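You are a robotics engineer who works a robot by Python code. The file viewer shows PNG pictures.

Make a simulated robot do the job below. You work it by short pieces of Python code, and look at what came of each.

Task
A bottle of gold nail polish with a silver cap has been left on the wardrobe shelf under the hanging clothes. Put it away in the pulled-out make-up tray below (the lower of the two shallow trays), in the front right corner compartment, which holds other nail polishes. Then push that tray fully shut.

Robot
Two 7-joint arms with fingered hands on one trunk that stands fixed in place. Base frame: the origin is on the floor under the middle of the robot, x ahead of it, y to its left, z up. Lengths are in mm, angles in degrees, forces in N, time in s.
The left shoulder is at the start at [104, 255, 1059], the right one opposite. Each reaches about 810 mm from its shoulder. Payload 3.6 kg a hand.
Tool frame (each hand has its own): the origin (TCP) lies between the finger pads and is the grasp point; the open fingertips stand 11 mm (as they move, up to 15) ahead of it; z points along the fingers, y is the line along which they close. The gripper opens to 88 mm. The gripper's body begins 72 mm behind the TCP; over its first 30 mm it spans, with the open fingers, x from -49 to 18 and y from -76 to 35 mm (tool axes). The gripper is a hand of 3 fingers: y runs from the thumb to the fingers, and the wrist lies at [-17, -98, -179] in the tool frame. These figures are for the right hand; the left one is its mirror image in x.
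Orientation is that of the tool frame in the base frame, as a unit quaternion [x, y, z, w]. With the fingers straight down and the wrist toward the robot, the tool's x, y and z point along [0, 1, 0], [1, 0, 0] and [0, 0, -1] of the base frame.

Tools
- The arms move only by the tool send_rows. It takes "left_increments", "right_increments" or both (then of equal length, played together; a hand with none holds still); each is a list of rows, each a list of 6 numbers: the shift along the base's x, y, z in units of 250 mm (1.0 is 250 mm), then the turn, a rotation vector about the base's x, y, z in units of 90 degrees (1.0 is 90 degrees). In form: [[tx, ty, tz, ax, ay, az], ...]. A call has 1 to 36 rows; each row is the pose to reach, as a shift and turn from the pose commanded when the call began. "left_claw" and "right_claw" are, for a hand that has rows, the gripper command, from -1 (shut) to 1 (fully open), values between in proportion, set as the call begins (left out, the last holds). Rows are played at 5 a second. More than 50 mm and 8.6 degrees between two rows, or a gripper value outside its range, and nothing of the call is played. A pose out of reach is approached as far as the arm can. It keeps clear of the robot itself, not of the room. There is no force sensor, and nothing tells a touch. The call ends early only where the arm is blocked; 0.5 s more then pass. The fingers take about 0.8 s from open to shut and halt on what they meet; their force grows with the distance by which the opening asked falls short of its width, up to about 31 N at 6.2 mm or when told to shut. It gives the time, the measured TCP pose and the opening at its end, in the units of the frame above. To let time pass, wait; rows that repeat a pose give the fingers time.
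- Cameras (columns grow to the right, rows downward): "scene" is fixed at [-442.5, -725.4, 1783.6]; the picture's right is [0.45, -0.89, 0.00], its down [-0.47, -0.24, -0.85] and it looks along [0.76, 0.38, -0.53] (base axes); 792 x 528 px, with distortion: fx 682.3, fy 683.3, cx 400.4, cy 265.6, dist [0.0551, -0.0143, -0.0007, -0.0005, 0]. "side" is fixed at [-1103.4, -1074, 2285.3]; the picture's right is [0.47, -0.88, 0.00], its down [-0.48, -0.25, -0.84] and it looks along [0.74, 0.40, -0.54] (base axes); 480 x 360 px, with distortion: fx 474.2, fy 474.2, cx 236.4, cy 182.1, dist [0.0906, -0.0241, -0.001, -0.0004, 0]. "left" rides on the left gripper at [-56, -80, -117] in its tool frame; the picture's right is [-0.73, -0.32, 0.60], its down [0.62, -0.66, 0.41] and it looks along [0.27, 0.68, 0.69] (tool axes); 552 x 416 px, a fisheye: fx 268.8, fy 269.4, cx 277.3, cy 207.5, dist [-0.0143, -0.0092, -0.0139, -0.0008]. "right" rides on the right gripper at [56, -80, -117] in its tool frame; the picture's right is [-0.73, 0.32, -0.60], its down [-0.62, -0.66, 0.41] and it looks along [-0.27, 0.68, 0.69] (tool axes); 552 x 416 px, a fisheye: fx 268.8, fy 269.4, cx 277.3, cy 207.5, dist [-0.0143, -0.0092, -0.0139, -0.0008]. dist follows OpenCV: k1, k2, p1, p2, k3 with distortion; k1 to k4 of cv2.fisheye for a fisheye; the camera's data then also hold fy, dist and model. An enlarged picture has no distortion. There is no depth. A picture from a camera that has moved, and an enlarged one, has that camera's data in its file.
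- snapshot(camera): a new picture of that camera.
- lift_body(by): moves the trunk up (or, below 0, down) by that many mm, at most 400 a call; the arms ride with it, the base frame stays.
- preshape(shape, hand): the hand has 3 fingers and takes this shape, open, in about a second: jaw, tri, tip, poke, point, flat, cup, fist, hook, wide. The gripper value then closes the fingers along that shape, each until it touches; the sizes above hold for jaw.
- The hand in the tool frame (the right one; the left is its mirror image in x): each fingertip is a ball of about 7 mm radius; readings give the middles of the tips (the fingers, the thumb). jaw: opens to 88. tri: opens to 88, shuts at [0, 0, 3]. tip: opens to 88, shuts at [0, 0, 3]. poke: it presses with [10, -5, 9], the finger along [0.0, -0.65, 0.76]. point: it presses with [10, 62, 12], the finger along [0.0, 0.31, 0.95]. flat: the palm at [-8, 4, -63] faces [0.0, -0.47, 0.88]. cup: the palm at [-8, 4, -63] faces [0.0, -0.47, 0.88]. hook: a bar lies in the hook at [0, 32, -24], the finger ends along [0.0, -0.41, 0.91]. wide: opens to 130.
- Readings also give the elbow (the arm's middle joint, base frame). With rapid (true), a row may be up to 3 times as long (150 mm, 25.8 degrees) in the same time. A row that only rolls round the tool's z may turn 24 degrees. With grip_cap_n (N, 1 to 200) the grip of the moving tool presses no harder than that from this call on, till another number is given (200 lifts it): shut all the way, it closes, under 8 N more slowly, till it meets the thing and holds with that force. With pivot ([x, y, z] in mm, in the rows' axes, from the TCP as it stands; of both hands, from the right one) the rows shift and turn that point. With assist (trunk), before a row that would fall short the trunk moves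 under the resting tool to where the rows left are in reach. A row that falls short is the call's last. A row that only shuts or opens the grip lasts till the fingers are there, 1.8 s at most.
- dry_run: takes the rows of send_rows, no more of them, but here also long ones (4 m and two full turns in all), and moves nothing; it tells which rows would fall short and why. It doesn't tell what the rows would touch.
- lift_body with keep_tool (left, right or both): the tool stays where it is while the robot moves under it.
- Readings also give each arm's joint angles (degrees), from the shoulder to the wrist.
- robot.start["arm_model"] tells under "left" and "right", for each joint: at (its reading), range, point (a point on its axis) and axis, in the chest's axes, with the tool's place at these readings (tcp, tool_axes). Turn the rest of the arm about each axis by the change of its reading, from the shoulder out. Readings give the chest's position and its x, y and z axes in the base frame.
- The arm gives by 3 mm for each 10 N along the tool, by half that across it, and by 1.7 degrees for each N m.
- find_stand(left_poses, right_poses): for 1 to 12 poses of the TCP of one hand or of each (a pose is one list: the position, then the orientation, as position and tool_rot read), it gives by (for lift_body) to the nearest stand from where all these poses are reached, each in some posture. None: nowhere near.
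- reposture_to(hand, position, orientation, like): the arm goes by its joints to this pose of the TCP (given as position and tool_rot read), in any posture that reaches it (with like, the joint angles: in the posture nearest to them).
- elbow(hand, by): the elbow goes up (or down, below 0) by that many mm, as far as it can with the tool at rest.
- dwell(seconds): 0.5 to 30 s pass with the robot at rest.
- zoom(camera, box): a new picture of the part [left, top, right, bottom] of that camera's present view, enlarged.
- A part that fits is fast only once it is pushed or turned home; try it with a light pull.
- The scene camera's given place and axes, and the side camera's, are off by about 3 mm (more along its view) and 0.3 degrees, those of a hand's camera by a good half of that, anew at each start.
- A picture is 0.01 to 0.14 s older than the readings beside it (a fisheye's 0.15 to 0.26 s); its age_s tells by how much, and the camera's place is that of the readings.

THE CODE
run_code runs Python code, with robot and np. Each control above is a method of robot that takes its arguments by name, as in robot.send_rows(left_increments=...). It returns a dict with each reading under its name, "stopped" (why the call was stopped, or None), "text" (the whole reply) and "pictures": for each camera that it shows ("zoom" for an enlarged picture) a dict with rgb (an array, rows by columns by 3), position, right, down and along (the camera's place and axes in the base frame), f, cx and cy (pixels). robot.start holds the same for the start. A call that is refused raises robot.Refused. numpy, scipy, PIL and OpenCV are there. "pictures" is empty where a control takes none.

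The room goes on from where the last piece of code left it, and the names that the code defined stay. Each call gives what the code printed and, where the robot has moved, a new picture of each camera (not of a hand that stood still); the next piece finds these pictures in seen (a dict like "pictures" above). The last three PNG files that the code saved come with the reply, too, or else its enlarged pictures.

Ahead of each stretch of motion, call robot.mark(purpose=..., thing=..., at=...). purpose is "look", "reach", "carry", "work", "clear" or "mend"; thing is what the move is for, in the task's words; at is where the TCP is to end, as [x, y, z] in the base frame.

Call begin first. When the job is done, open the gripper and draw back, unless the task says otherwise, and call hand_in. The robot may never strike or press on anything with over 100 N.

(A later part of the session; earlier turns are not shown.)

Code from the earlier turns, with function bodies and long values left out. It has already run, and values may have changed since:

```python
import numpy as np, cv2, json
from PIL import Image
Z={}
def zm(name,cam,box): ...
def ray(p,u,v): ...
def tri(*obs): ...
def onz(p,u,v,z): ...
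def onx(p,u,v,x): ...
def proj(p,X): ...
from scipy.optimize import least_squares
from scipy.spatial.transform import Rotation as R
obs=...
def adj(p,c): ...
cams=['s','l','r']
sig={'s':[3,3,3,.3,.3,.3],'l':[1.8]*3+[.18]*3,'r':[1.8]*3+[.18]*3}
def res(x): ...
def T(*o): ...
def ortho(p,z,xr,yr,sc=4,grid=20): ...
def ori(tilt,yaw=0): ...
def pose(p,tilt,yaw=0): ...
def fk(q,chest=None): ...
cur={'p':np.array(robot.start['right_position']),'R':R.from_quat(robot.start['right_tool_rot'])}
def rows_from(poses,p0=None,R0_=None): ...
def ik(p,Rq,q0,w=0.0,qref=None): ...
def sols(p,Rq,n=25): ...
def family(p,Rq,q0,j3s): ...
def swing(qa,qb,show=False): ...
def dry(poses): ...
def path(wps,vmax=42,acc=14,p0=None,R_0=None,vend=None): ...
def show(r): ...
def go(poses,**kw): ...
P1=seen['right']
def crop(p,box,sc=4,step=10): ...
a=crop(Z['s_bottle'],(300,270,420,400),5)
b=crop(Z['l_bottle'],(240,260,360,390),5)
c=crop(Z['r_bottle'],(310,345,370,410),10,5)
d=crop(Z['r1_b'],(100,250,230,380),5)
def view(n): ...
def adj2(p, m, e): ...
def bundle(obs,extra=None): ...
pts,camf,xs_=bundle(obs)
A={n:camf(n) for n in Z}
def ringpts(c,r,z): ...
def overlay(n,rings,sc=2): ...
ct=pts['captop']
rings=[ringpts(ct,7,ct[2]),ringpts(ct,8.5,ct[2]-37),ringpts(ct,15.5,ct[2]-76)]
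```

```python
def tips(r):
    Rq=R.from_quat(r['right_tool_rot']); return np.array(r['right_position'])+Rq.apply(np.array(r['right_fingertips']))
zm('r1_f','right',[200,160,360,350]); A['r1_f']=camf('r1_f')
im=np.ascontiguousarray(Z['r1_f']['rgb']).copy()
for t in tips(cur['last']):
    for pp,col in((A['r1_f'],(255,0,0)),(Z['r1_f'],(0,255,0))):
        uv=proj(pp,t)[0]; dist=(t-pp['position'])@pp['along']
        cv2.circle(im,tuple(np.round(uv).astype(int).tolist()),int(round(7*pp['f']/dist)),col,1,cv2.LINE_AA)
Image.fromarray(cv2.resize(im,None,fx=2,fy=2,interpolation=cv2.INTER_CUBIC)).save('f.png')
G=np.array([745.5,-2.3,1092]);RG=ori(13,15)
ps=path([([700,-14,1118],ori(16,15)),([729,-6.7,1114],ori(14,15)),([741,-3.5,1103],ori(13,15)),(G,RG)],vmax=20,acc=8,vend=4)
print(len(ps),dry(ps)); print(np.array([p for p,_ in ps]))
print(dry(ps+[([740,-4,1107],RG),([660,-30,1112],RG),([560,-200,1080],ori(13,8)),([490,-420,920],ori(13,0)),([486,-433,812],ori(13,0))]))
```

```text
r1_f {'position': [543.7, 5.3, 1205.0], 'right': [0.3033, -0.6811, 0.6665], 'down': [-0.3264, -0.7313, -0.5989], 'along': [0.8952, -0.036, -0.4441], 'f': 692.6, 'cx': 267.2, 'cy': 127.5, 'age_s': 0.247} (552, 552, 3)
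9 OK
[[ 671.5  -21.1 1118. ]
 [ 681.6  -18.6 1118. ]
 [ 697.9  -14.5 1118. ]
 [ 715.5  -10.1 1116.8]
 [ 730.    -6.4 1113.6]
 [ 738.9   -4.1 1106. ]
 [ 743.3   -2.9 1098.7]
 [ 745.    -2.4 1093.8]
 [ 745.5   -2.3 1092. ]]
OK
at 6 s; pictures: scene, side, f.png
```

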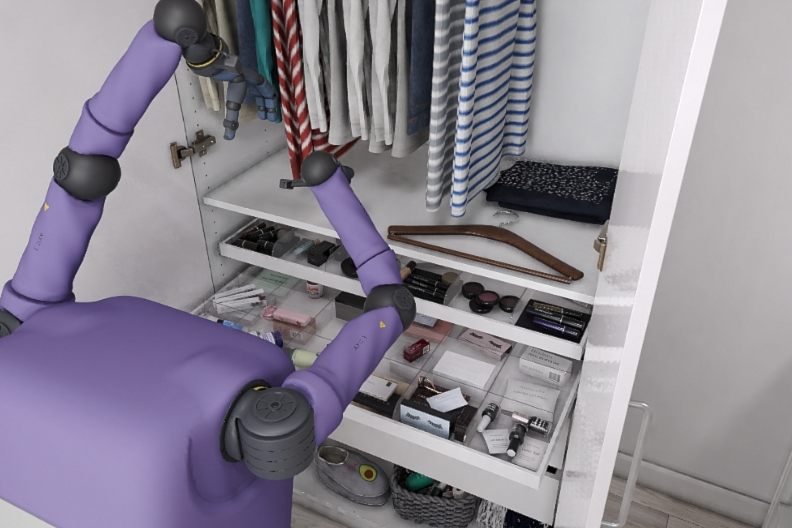

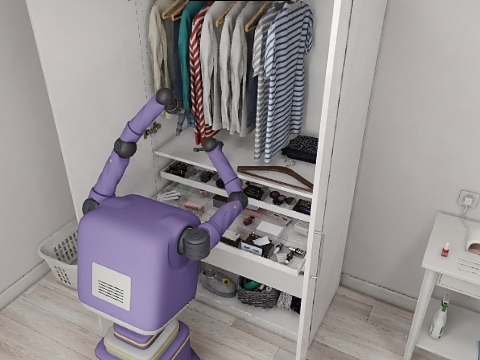

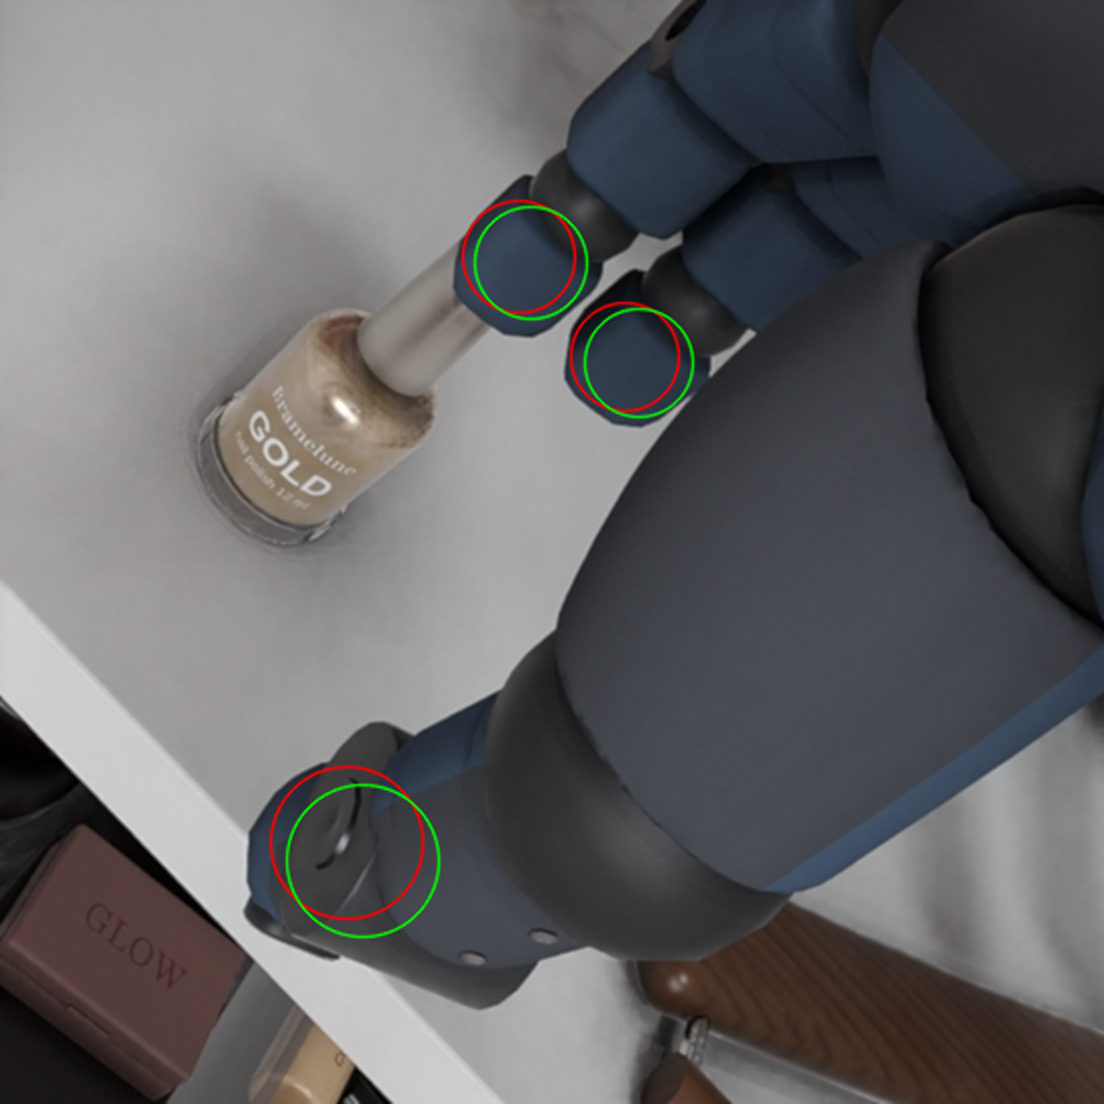

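```python
robot.mark(purpose='reach',thing='bottle of gold nail polish',at=G.tolist())
r=go(ps)
Z['r2']=robot.snapshot(camera='right')['pictures']['right']
zm('r2_f','right',[180,180,360,370]); A['r2_f']=camf('r2_f')
B=np.array([747.5,-1.7,1106.5])
im=overlay('r2_f',[ringpts(B,7,B[2]),ringpts(B,8.5,B[2]-35.5),ringpts(B,15.5,B[2]-74.8)])
Image.fromarray(im).save('f.png'); print(tips(r))
```

```text
{'stopped': None, 'time_s': 8.2, 'right_position': [745.1, 0.8, 1094.5], 'right_tool_rot': [0.604, 0.789, 0.091, 0.07], 'right_gripper_width': 58.5, 'right_shape': 'jaw', 'right_fingertips': [[9.6, 36.3, 3.2], [-10.0, 35.7, 4.0], [-0.3, -36.5, 2.4]], 'right_joint angles': [112.0, -3.3, -58.6, 42.6, 49.5, -72.4, 26.9], 'right_elbow': [406.7, -209.2, 1123.5], "right joints allow a turn about the tool's z of": [30.0, -30.0], 'chest position': [89.7, -0.2, 1062.5], 'chest axes': [[0.9747, 0.0, -0.2234], [0.0, 1.0, 0.0002], [0.2234, -0.0002, 0.9747]]}
r2_f {'position': [630.9, 28.7, 1190.1], 'right': [0.3599, -0.6643, 0.6552], 'down': [-0.3729, -0.7461, -0.5516], 'along': [0.8552, -0.0457, -0.5162], 'f': 652.0, 'cx': 299.8, 'cy': 69.7, 'age_s': 0.223} (552, 552, 3)
[[ 777.4   19.5 1099.7]
 [ 782.1    0.5 1098.8]
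 [ 711.4   -8.6 1083.8]]
at 8 s; pictures: scene, right, side, f.png
```

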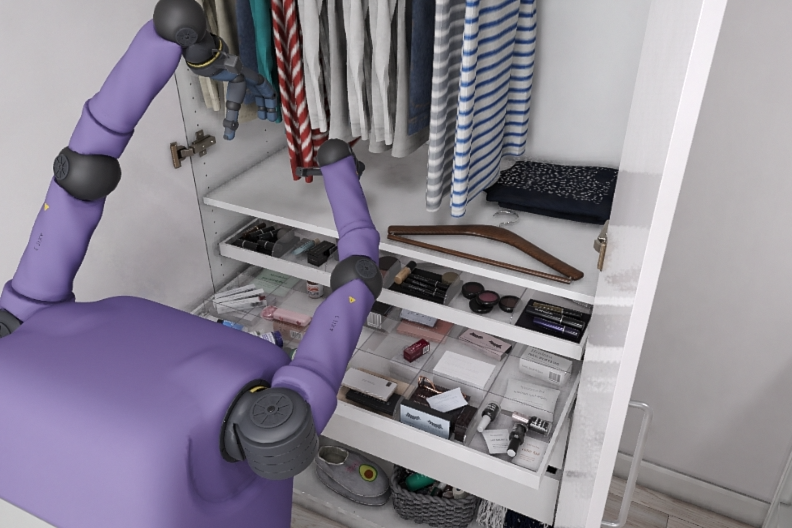

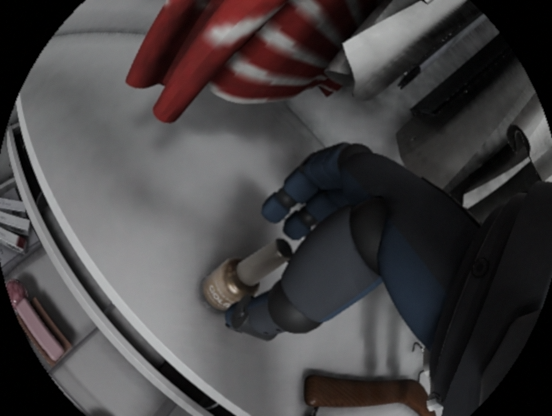

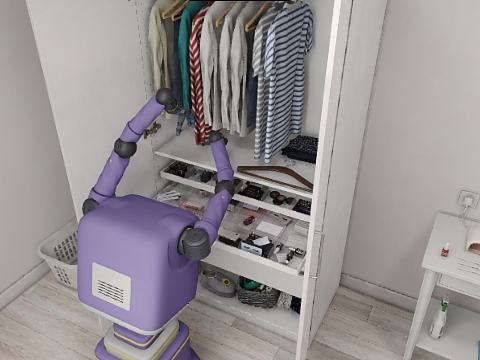

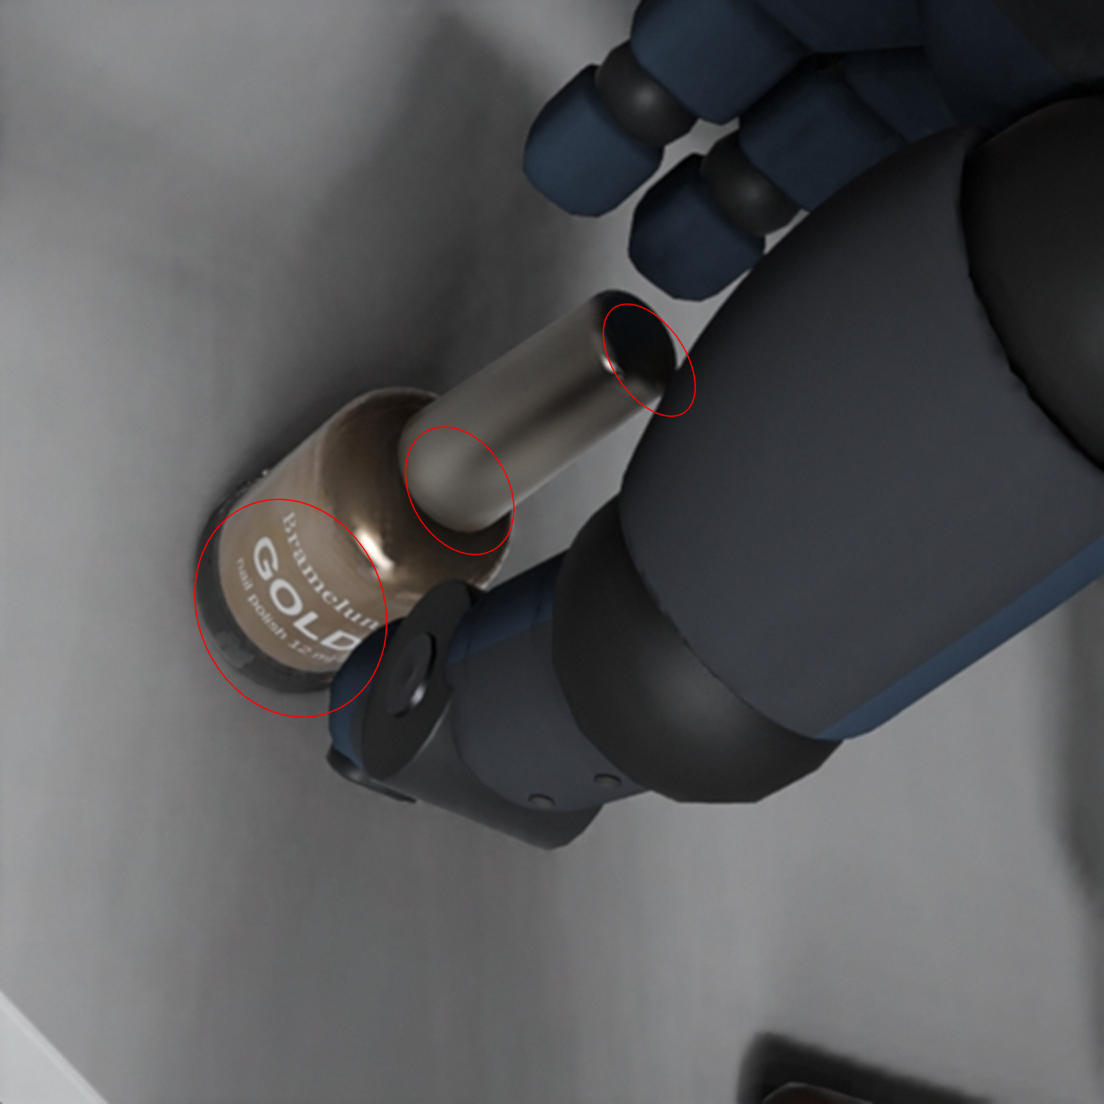

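```python
r=cur['last'];Rt=R.from_quat(r['right_tool_rot']);pt=np.array(r['right_position'])
for nm,p in (('adj',A['r2_f']),('raw',Z['r2_f'])):
    ctop=onz(p,318.3,172.3,1106.5); O=onz(p,141,294.5,1048.3)
    ax=O+(B-pts['O'])*[1,1,0]
    print(nm,'captop',ctop,'axis from O',ax)
    # solve height offset from verticality
    best=min(((np.linalg.norm((onz(p,318.3,172.3,1106.5+dz)-(onz(p,141,294.5,1048.3+dz)+(B-pts['O'])))[:2]),dz) for dz in np.arange(-10,10,.25)))
    c=onz(p,318.3,172.3,1106.5+best[1]); print(best,c,'grip point in tool',Rt.inv().apply(np.array([c[0],c[1],pt[2]-3.4])-pt),Rt.inv().apply(np.array([ctop[0],ctop[1],pt[2]-3.4])-pt))
```

```text
adj captop [ 747.4    0.4 1106.5] axis from O [ 749.     1.1 1048.3]
(np.float64(1.0055256875167955), np.float64(-2.0)) [ 750.2   -0.2 1104.5] grip point in tool [-2.3  3.7  4.4] [-1.   1.3  3.8]
raw captop [ 746.3    2.7 1106.5] axis from O [ 749.3    3.  1048.3]
(np.float64(1.0389534443272603), np.float64(-4.25)) [ 752.2    1.3 1102.2] grip point in tool [-1.3  6.   4.9] [1.5 0.8 3.7]
at 8 s; pictures: none, as the robot has not moved
```

```python
robot.mark(purpose='reach',thing='bottle of gold nail polish',at=G.tolist())
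r=go([(cur['p'],cur['R'])],right_claw=-1,grip_cap_n=7.5)
zm('r3_f','right',[180,180,360,370]); A['r3_f']=camf('r3_f')
print(tips(r))
```

```text
{'stopped': None, 'time_s': 10.9, 'right_position': [745.3, 0.7, 1094.0], 'right_tool_rot': [0.604, 0.789, 0.09, 0.07], 'right_gripper_width': 5.1, 'right_shape': 'jaw', 'right_fingertips': [[9.3, 7.3, 4.0], [-9.9, 7.3, 3.8], [1.3, -14.2, 2.8]], 'right_joint angles': [112.0, -3.3, -58.6, 42.6, 49.5, -72.4, 26.8], 'right_elbow': [406.7, -209.2, 1123.5], "right joints allow a turn about the tool's z of": [30.0, -30.0], 'chest position': [89.8, -0.2, 1062.5], 'chest axes': [[0.9747, 0.0, -0.2235], [0.0, 1.0, 0.0002], [0.2235, -0.0002, 0.9747]]}
r3_f {'position': [631.1, 28.6, 1189.7], 'right': [0.3604, -0.6641, 0.6551], 'down': [-0.3735, -0.7462, -0.551], 'along': [0.8548, -0.0461, -0.5169], 'f': 652.0, 'cx': 299.8, 'cy': 69.7, 'age_s': 0.227} (552, 552, 3)
[[ 750.6   11.8 1091.7]
 [ 755.6   -6.8 1092. ]
 [ 732.2   -1.5 1088.1]]
at 11 s; pictures: scene, right, side, 110_zoom.png
```

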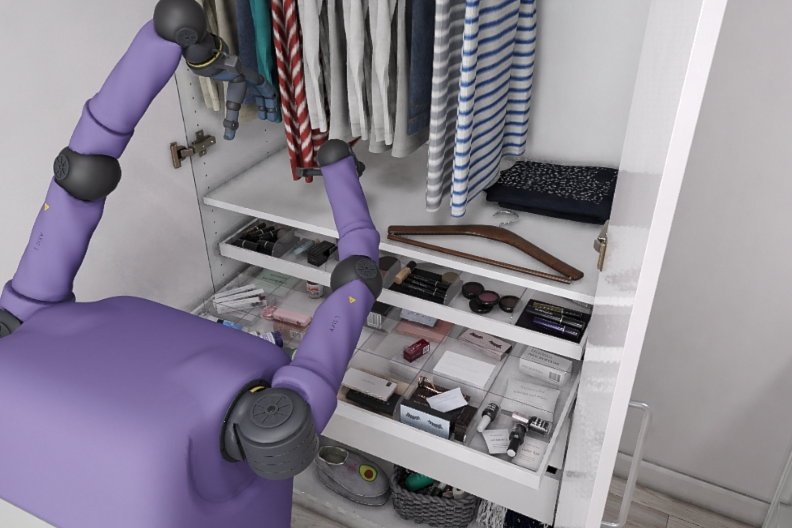

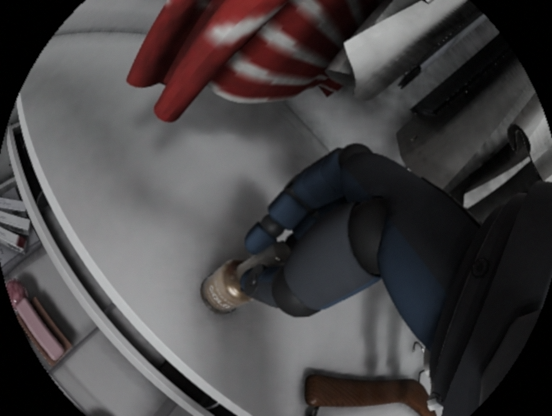

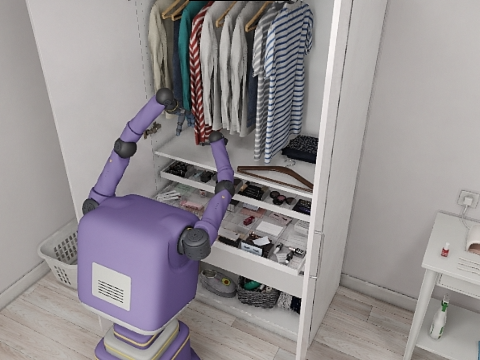

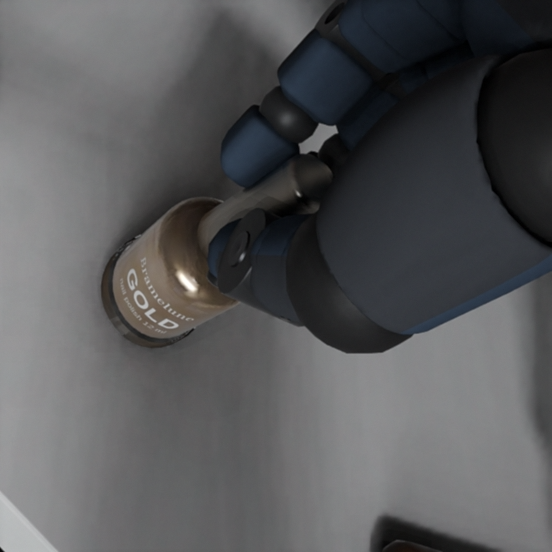

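```python
robot.mark(purpose='carry',thing='bottle of gold nail polish',at=[484,-434,816])
ps=path([([743,-3,1102],RG),([728,-8,1108],RG)],vmax=15,acc=6)
print(len(ps))
r=go(ps)
zm('r4_f','right',[180,180,360,370]); A['r4_f']=camf('r4_f')
Image.fromarray(np.hstack([crop(Z['r3_f'],(80,130,360,370),3,20),crop(Z['r4_f'],(80,130,360,370),3,20)])).save('f.png')
```

```text
5
{'stopped': None, 'time_s': 12.3, 'right_position': [728.5, -6.4, 1109.2], 'right_tool_rot': [0.604, 0.789, 0.091, 0.07], 'right_gripper_width': 4.2, 'right_shape': 'jaw', 'right_fingertips': [[9.3, 7.3, 4.0], [-9.9, 7.3, 3.8], [1.3, -14.2, 2.8]], 'right_joint angles': [114.7, 1.5, -64.8, 50.3, 55.8, -74.3, 31.7], 'right_elbow': [407.0, -235.3, 1137.2], "right joints allow a turn about the tool's z of": [40.0, -40.0], 'chest position': [89.7, -0.3, 1062.6], 'chest axes': [[0.9747, 0.0001, -0.2233], [0.0, 1.0, 0.0002], [0.2233, -0.0002, 0.9747]]}
r4_f {'position': [613.3, 21.4, 1206.1], 'right': [0.3582, -0.6643, 0.6561], 'down': [-0.3719, -0.7461, -0.5524], 'along': [0.8564, -0.0461, -0.5143], 'f': 652.0, 'cx': 299.8, 'cy': 69.7, 'age_s': 0.228} (552, 552, 3)
at 12 s; pictures: scene, right, side, f.png
```

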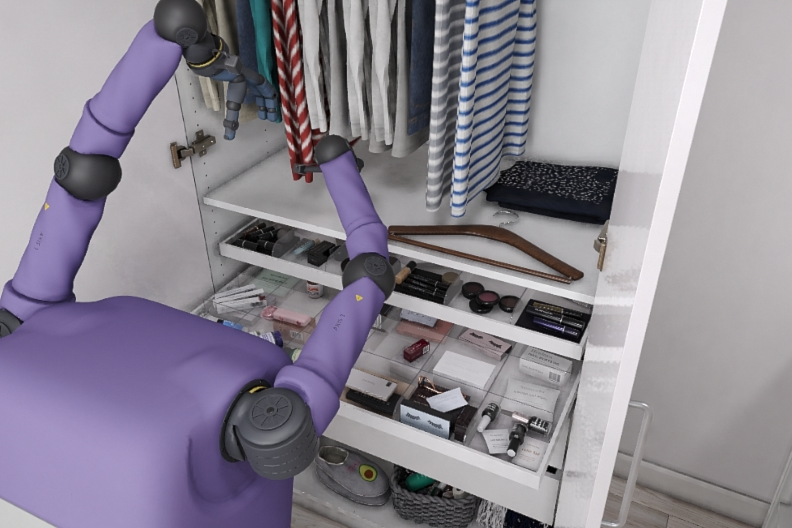

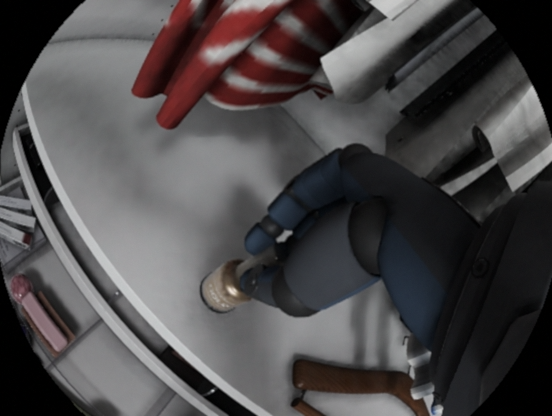

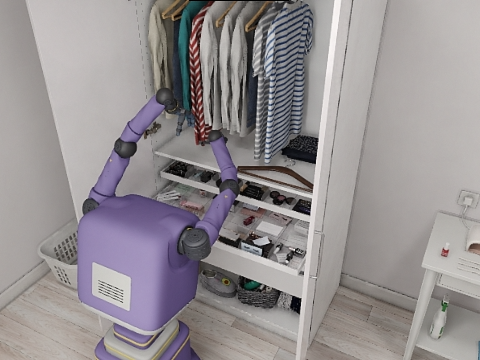

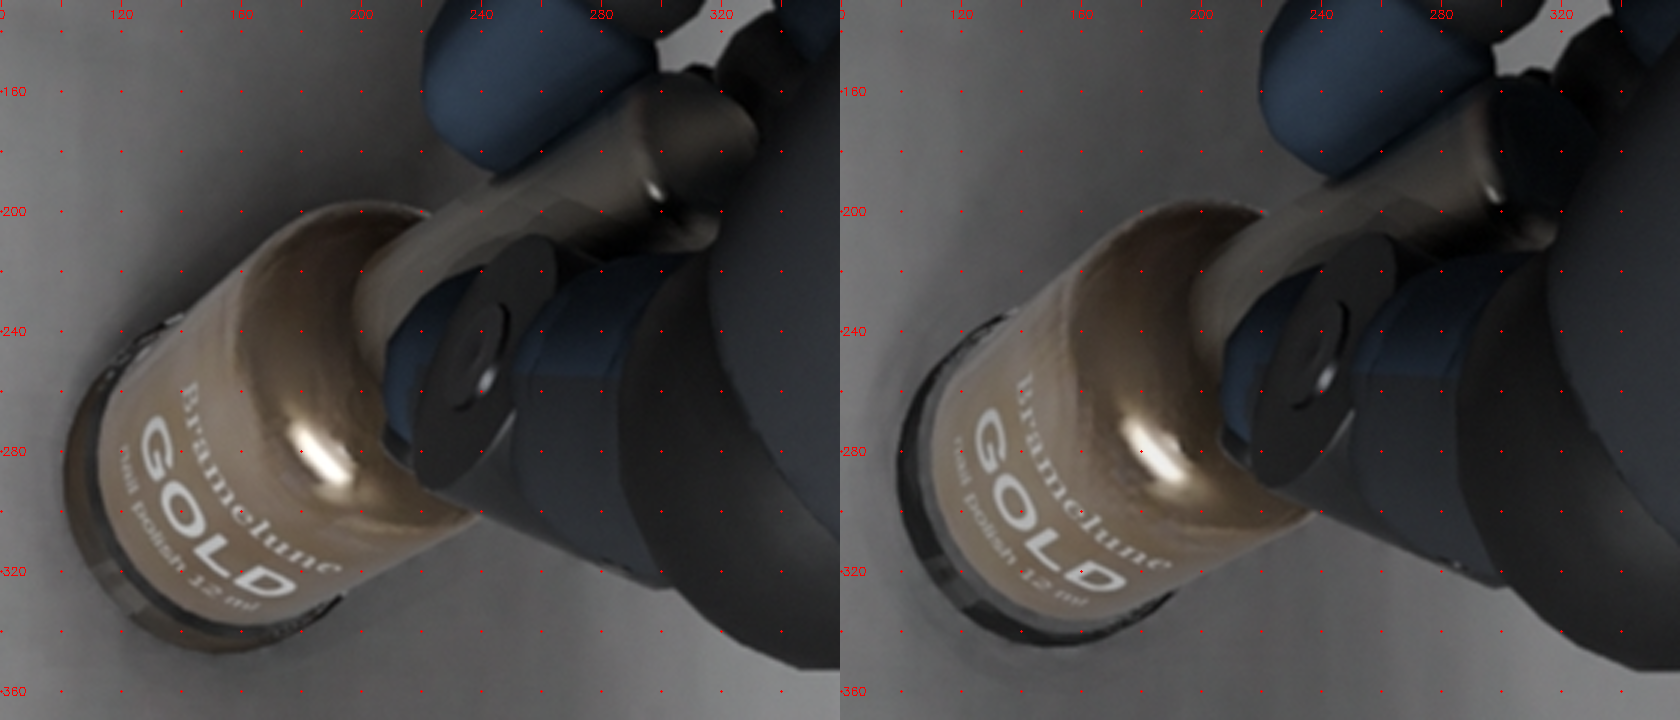

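```python
Image.fromarray(np.hstack([crop(Z['r2_f'],(90,130,360,370),3,20),crop(Z['r4_f'],(90,130,360,370),3,20)])).save('f.png')
# model points in the bottle's frame (origin: middle of its base, z up)
base0=np.array([747.5,-1.7,1031.7])
def cyl(p,u,v,c,rad):
    o,d=ray(p,u,v);a=d[:2]@d[:2];b=2*d[:2]@(o[:2]-c[:2]);cc=(o[:2]-c[:2])@(o[:2]-c[:2])-rad**2
    return o+d*(-b-np.sqrt(b*b-4*a*cc))/(2*a)
mp={k:pts[k]-base0 for k in('O','D','Lc')}; mp['top']=np.array([0,0,74.8])
rad=np.mean([np.linalg.norm(mp[k][:2]) for k in('O','D','Lc')]);print(rad,mp)
for k,(u,v) in {'B':(152,263),'e':(220,336)}.items(): mp[k]=cyl(A['r1_b'],u,v,base0,rad)-base0
def fit_hand(n,r,ob,prior=True):
    Rt=R.from_quat(r['right_tool_rot']);pt=np.array(r['right_position'])
    def f(x):
        Rb=R.from_rotvec(x[3:]);out=[]
        for k,uv in ob.items(): out+=list((proj(A[n],x[:3]+Rb.apply(mp[k]))[0]-uv)/(1.5 if k=='top' else .7))
        if prior:
            g=Rt.inv().apply(x[:3]+Rb.apply([0,0,59])-pt); out+=list((g-[0,0,3.6])/[1.2,1.5,1.5])
        return out
    s=least_squares(f,np.concatenate([pt-[0,0,62],[0,0,0]]))
    Rb=R.from_rotvec(s.x[3:]);ax=Rb.apply([0,0,1])
    print(n,'base',s.x[:3],'axis',np.round(np.degrees(np.arcsin(ax[:2])),1),'base in tool',Rt.inv().apply(s.x[:3]-pt),'grip',Rt.inv().apply(s.x[:3]+Rb.apply([0,0,59])-pt),'rms',np.sqrt(np.mean(s.fun**2)).round(2))
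    return Rt.inv().apply(s.x[:3]-pt),Rt.inv().apply(ax)
```

```text
13.731851375527809 {'O': array([-13.8,   2.5,  16.6]), 'D': array([-11.6,  -6.8,  16.4]), 'Lc': array([-13.7,  -1. ,  14.8]), 'top': array([ 0. ,  0. , 74.8])}
at 12 s; pictures: f.png
```

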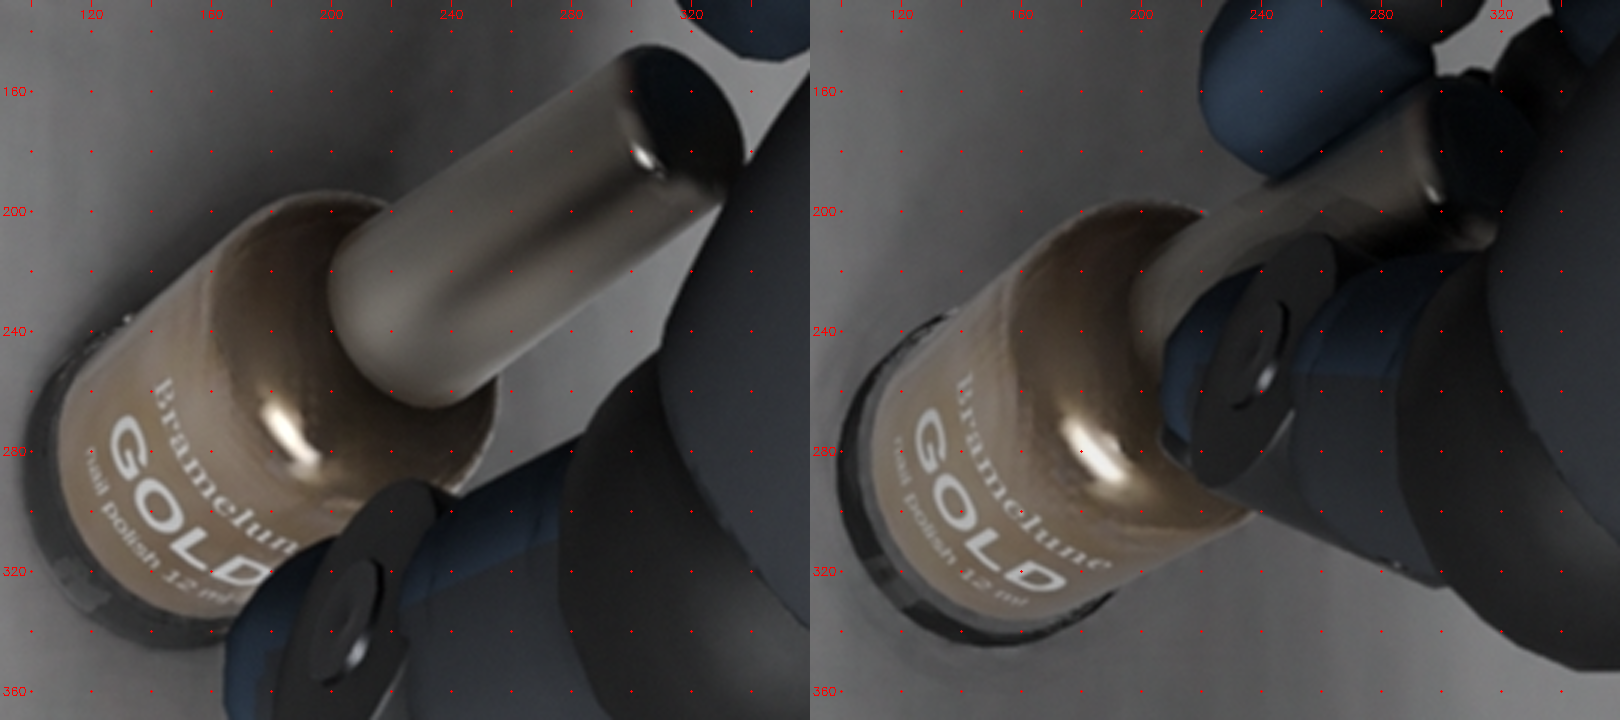

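```python
r4=cur['last']
r2={'right_position':[745.1,0.8,1094.5],'right_tool_rot':[0.604,0.789,0.091,0.07]}
fit_hand('r2_f',r2,{'O':(141.8,299.2),'Lc':(148.2,314.8),'B':(144.5,260.2),'top':(318.5,167.8)})
bt,at_=fit_hand('r4_f',r4,{'O':(137.2,296.6),'D':(164.8,322.5),'Lc':(143.5,312.5),'B':(141.5,259),'e':(185.5,317),'top':(313,179)})
print(np.round(at_,3).tolist())
for yaw in (0,-15):
  for tilt in (13,8):
    w=[([660,-34,1110],ori(12,15)),([565,-190,1060],ori(tilt,8+yaw/2)),([497,-390,950],ori(tilt,yaw)),([483,-434,880],ori(tilt,yaw))]
    ps=path(w,vmax=42,acc=12)
    print(yaw,tilt,len(ps),dry(ps+[([483,-434,812],ori(tilt,yaw))]))
```

```text
r2_f base [ 747.1   -1.2 1032.9] axis [-0.2  2. ] base in tool [ -2.5 -12.6  60.3] grip [-0.5  1.1  3. ] rms 0.99
r4_f base [ 732.2   -8.2 1046.4] axis [-2.6  0.8] base in tool [ -2.7 -11.3  61.9] grip [-1.2 -0.2  3.9] rms 1.08
[0.025, 0.189, -0.982]
0 13 18 OK
0 8 18 OK
-15 13 18 OK
-15 8 18 OK
at 12 s; pictures: scene, side
```

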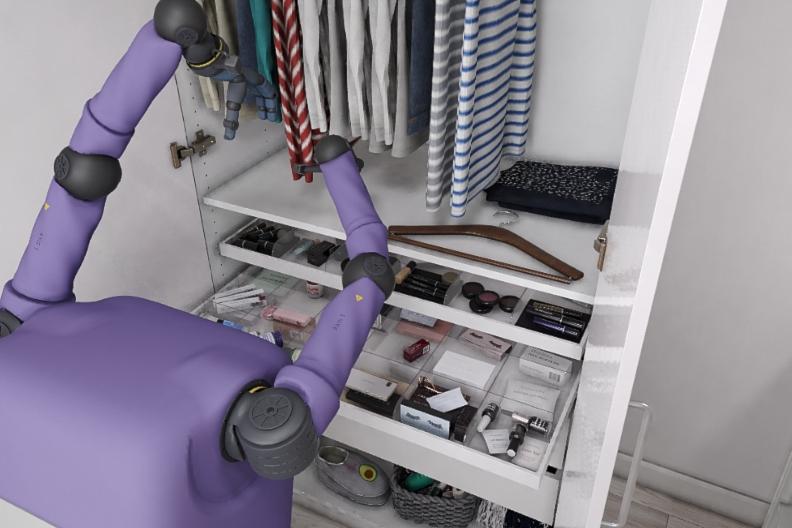

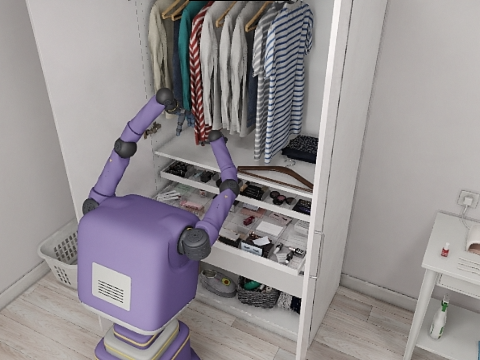

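```python
zm('s_ref','scene',[330,250,610,510])
w=[([660,-34,1110],ori(12,15)),([565,-190,1060],ori(11,8)),([497,-390,950],ori(11,0)),([484,-434,878],ori(11,0))]
ps=path(w,vmax=42,acc=12,vend=9); assert dry(ps)=='OK'
robot.mark(purpose='carry',thing='bottle of gold nail polish',at=[484,-434,814])
r=go(ps); r5=r
Z['r5']=robot.snapshot(camera='right')['pictures']['right']
zm('r5_f','right',[180,180,360,370]); A['r5_f']=camf('r5_f')
zm('r5_c','right',[110,200,290,390]); A['r5_c']=camf('r5_c')
zm('s5_c','scene',[440,350,580,490]); A['s5_c']=camf('s5_c')
```

```text
s_ref {'position': [-442.5, -725.4, 1783.6], 'right': [0.4476, -0.8942, 0.0], 'down': [-0.4734, -0.237, -0.8484], 'along': [0.7586, 0.3798, -0.5294], 'f': 1384.8, 'cx': 255.5, 'cy': 31.5, 'age_s': 0.128} (524, 792, 3)
{'stopped': None, 'time_s': 17.2, 'right_position': [483.3, -431.7, 879.1], 'right_tool_rot': [0.705, 0.702, 0.068, 0.068], 'right_gripper_width': 4.1, 'right_shape': 'jaw', 'right_fingertips': [[9.3, 7.3, 4.0], [-9.9, 7.3, 3.8], [0.0, -15.4, 3.1]], 'right_joint angles': [70.7, 99.1, -65.5, 128.8, 55.1, -43.0, 48.2], 'right_elbow': [92.3, -568.9, 1081.6], "right joints allow a turn about the tool's z of": [120.0, -210.0], 'chest position': [89.4, -1.3, 1062.8], 'chest axes': [[0.975, 0.0003, -0.2223], [0.0, 1.0, 0.0016], [0.2223, -0.0015, 0.975]]}
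r5_f {'position': [383.2, -373.8, 978.8], 'right': [0.1955, -0.7361, 0.648], 'down': [-0.5755, -0.6211, -0.532], 'along': [0.7941, -0.2689, -0.545], 'f': 652.0, 'cx': 299.8, 'cy': 69.7, 'age_s': 0.235} (552, 552, 3)
r5_c {'position': [383.2, -373.8, 978.8], 'right': [0.1955, -0.7361, 0.648], 'down': [-0.5755, -0.6211, -0.532], 'along': [0.7941, -0.2689, -0.545], 'f': 520.3, 'cx': 506.7, 'cy': 16.8, 'age_s': 0.235} (552, 552, 3)
s5_c {'position': [-442.5, -725.4, 1783.6], 'right': [0.4476, -0.8942, 0.0], 'down': [-0.4734, -0.237, -0.8484], 'along': [0.7586, 0.3798, -0.5294], 'f': 2572.4, 'cx': -15.7, 'cy': -316.8, 'age_s': 0.101} (524, 792, 3)
at 17 s; pictures: scene, right, side, 124_zoom.png, 125_zoom.png, 126_zoom.png
```

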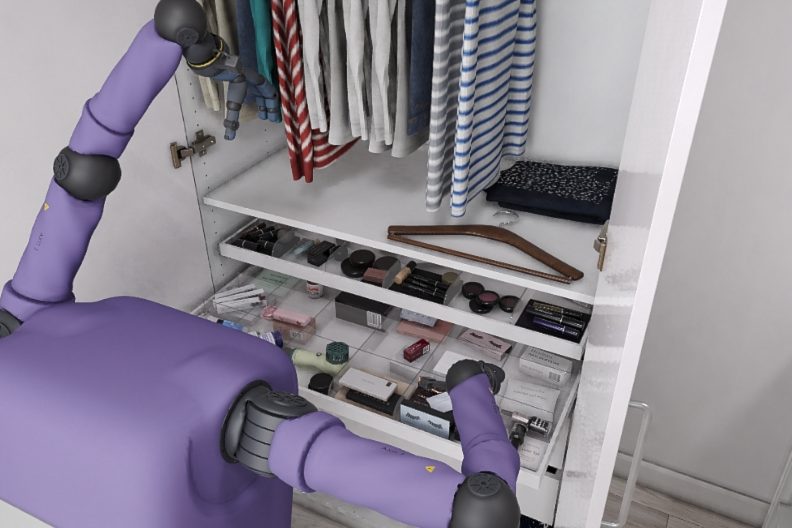

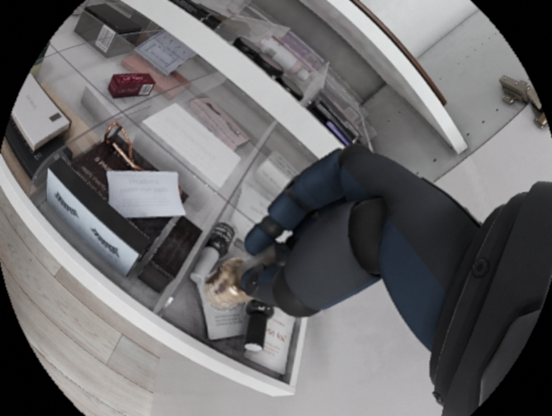

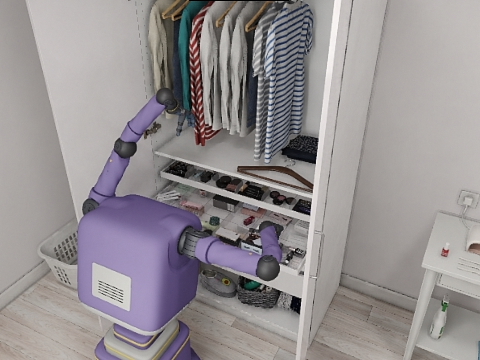

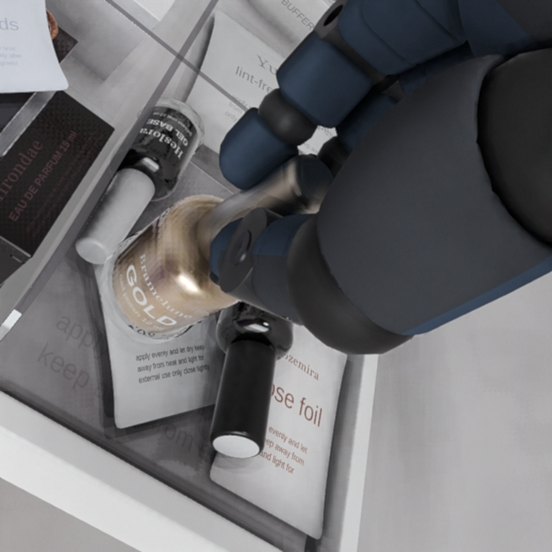

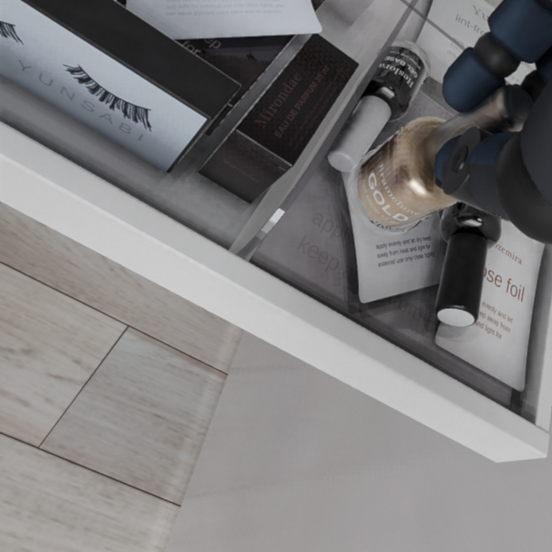

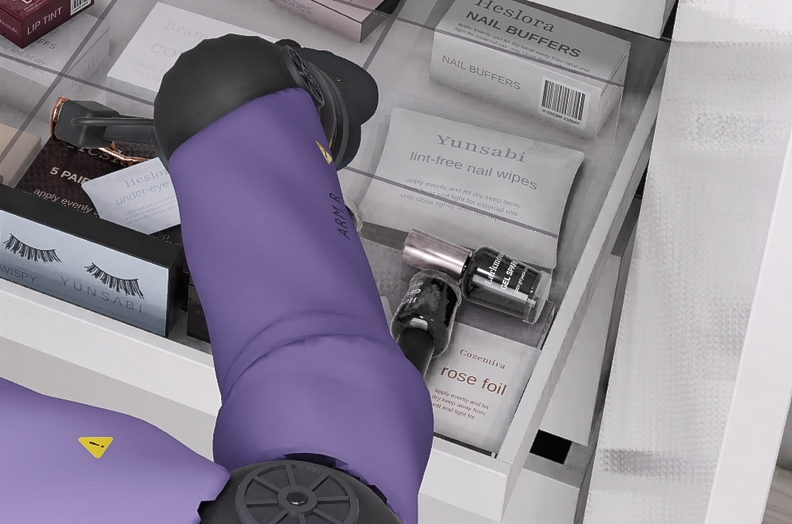

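```python
zm('r5_s','right',[150,270,230,350])
def enh(im):
    g=cv2.cvtColor(im,cv2.COLOR_RGB2GRAY); g=cv2.createCLAHE(4.0,(4,4)).apply(g); return cv2.cvtColor(g,cv2.COLOR_GRAY2RGB)
def ecrop(n,box,sc,step=10):
    p=dict(Z[n]);p['rgb']=enh(np.ascontiguousarray(p['rgb']));return crop(p,box,sc,step)
a=ecrop('s_comp2',(80,230,280,430),3,20);b=ecrop('r_comp2',(50,180,250,380),3,20);c=ecrop('r5_f',(0,240,200,440),3,20)
Image.fromarray(np.hstack([a,b,c])).save('f.png')
Image.fromarray(Z['r5_s']['rgb']).save('a.png')
Image.fromarray(crop(Z['r5_f'],(90,130,360,370),3,20)).save('b.png')
```

```text
r5_s {'position': [383.2, -373.8, 978.8], 'right': [0.1955, -0.7361, 0.648], 'down': [-0.5755, -0.6211, -0.532], 'along': [0.7941, -0.2689, -0.545], 'f': 1339.7, 'cx': 787.8, 'cy': -320.3, 'age_s': 0.235} (552, 552, 3)
at 17 s; pictures: f.png, a.png, b.png
```

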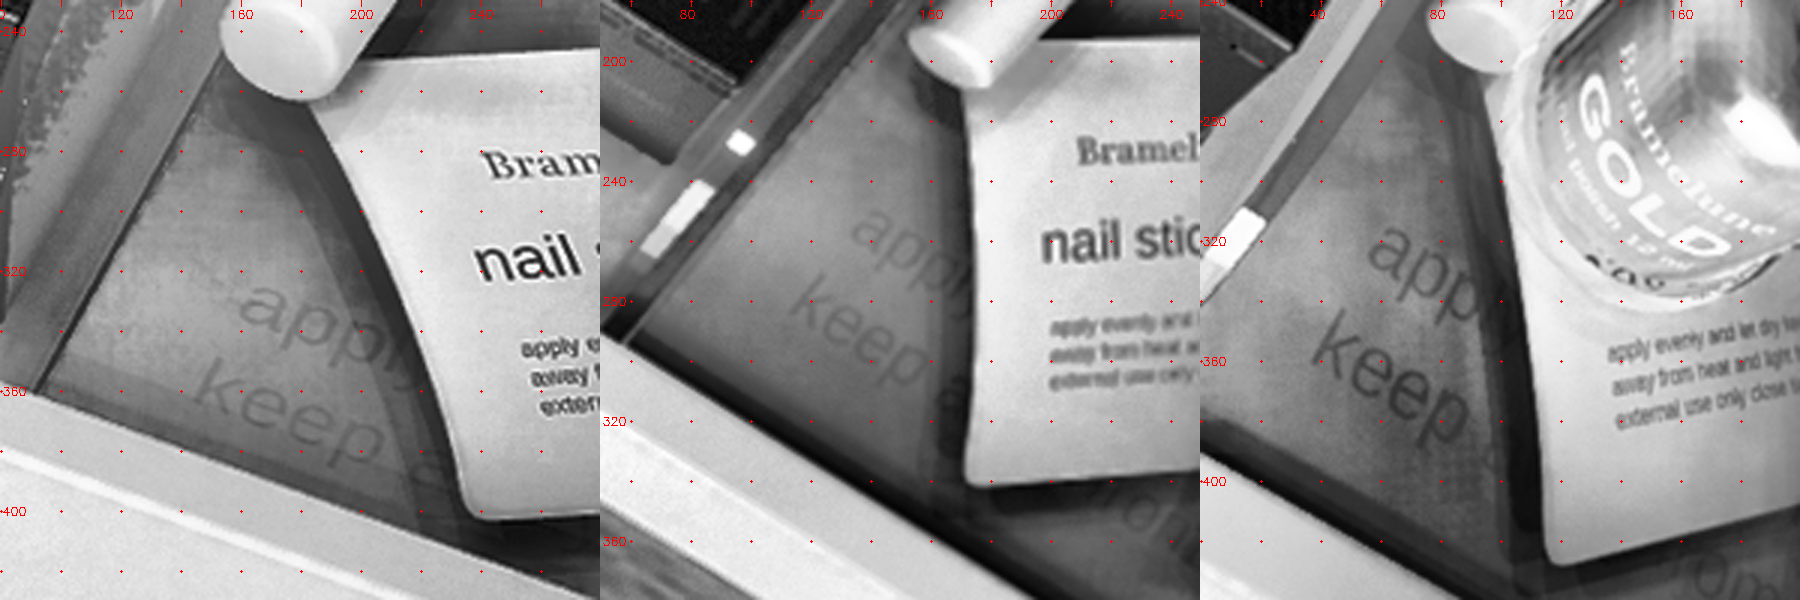

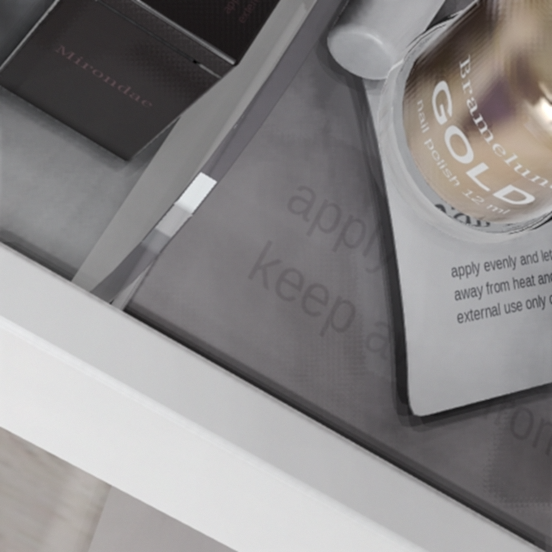

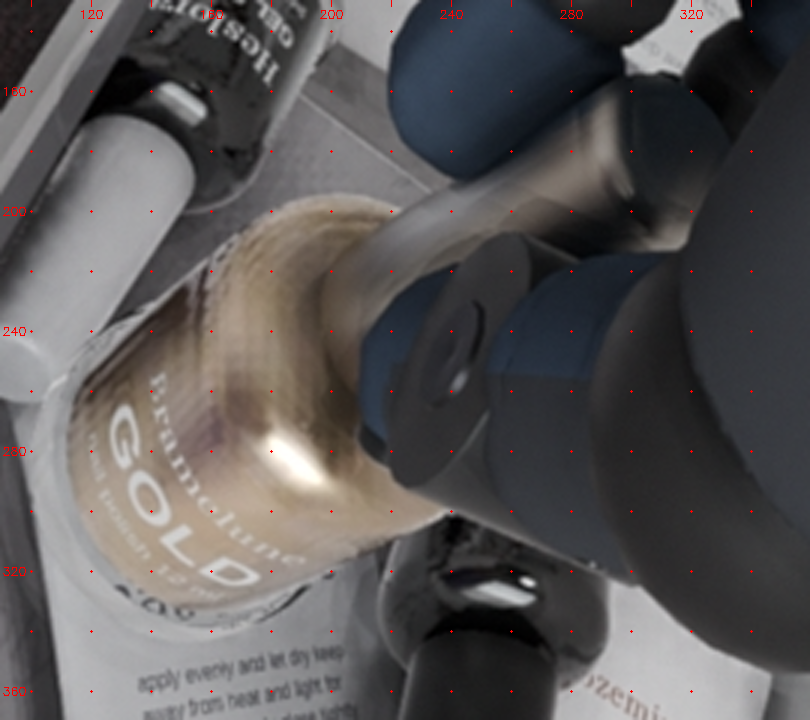

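```python
obs.update({
'fa':[('s_comp2',166.2,330.5),('r_comp2',140.5,255.5),('r5_f',63.5,322.2)],
'fe1':[('s_comp2',166.8,364.2),('r_comp2',131.8,286.8),('r5_f',56.2,363.5)],
'fe2':[('s_comp2',182.8,370.5),('r_comp2',142.2,293.8),('r5_f',68.8,371.2)],
'fp':[('s_comp2',201,376),('r_comp2',152.8,300.2),('r5_f',81.5,378.8)],
'st1':[('s_comp2',236.2,401.8),('r_comp2',172.8,340.8),('r5_f',116.8,427.2)],
'whitecap':[('s_comp2',172.8,248.5),('r_comp2',166.2,197.8),('r5_f',91.2,252.2)],
'blackcap':[('s_comp2',376,399),('r_comp2',275,366),('r5_f',236,445)],
})
obs['cross'].append(('r5_f',178,56)); obs['trayR'].append(('r5_c',547,457)); obs['trayRb'].append(('r5_c',498,462))
pts,camf,xs_=bundle(obs)
for k in ('fa','fe1','fe2','fp','st1','st2','whitecap','blackcap','cross','trayR','trayRin','trayRb','upR','upL','upRb','captop'): print(k,pts[k])
A={n:camf(n) for n in Z}
bt,at_=fit_hand('r5_f',r5,{'O':(137.8,295.2),'D':(166.5,321.2),'Lc':(144.5,311.2),'B':(142.2,258.2),'e':(187.2,315.5),'top':(313,179)})
zf=np.mean([pts[k][2] for k in('fa','fe1','fe2','fp')]);print('floor',zf)
def ortho2(n,z,c):
    xr=(445,545);yr=(-490,-390);sc=6
    im=ortho(A[n],z,xr,yr,sc,10)
    cv2.circle(im,(int((yr[1]-c[1])*sc),int((xr[1]-c[0])*sc)),int(15.5*sc),(0,255,0),1,cv2.LINE_AA);return im
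c=(484,-433)
Image.fromarray(np.hstack([ortho2('s_comp2',zf,c),ortho2('r_comp2',zf,c),ortho2('r5_s',zf,c)])).save('f.png')
print('front wall inner top',onz(A['r5_s'],0,250,pts['trayRin'][2]),onz(A['r5_s'],530,549,pts['trayRin'][2]))
```

```text
mount [[0.58, 0.6, 5.72, -0.26, -0.04, -0.01], [0.24, 0.3, 1.98, -0.03, -0.21, 0.02], [1.79, 0.5, -2.38, 0.0, -0.05, 0.02]]
views {'l': [0.13, 0.07, -0.24, 0.04, -0.02, 0.02], 'r': [-0.34, 0.31, 0.27, 0.02, 0.02, 0.05], 'r1': [0.25, 0.24, 0.25, 0.02, -0.01, 0.0], 'r5': [-0.2, -0.95, -0.13, -0.01, 0.0, -0.05], 's': [0.0, 0.0, -0.0, -0.0, 0.0, 0.0]}
rms 0.47
fa [ 494.6 -430.8  756.6]
fe1 [ 482.3 -435.7  756.1]
fe2 [ 482.2 -440.9  755.9]
fp [ 482.5 -446.2  755.8]
st1 [ 471.2 -461.6  763.6]
st2 [ 554.1 -469.7  755.9]
whitecap [ 515.  -424.2  769.2]
blackcap [ 480.7 -500.5  774.6]
cross [ 595.5 -408.8  798.4]
trayR [ 452.9 -565.7  769.8]
trayRin [ 463.4 -557.3  766.9]
trayRb [ 453.2 -566.3  736.1]
upR [ 700.8 -566.1  897.1]
upL [701.4 363.9 896.2]
upRb [ 701.1 -566.1  863.3]
captop [ 746.9   -1.4 1107.1]
r5_f base [ 484.5 -433.9  815.7] axis [-1.1  1.5] base in tool [ -2.3 -11.   62.5] grip [-0.7 -0.8  4.4] rms 1.15
floor 756.0627548124286
front wall inner top [ 461.7 -394.3  766.9] [ 461.8 -487.4  766.9]
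at 17 s; pictures: f.png
```

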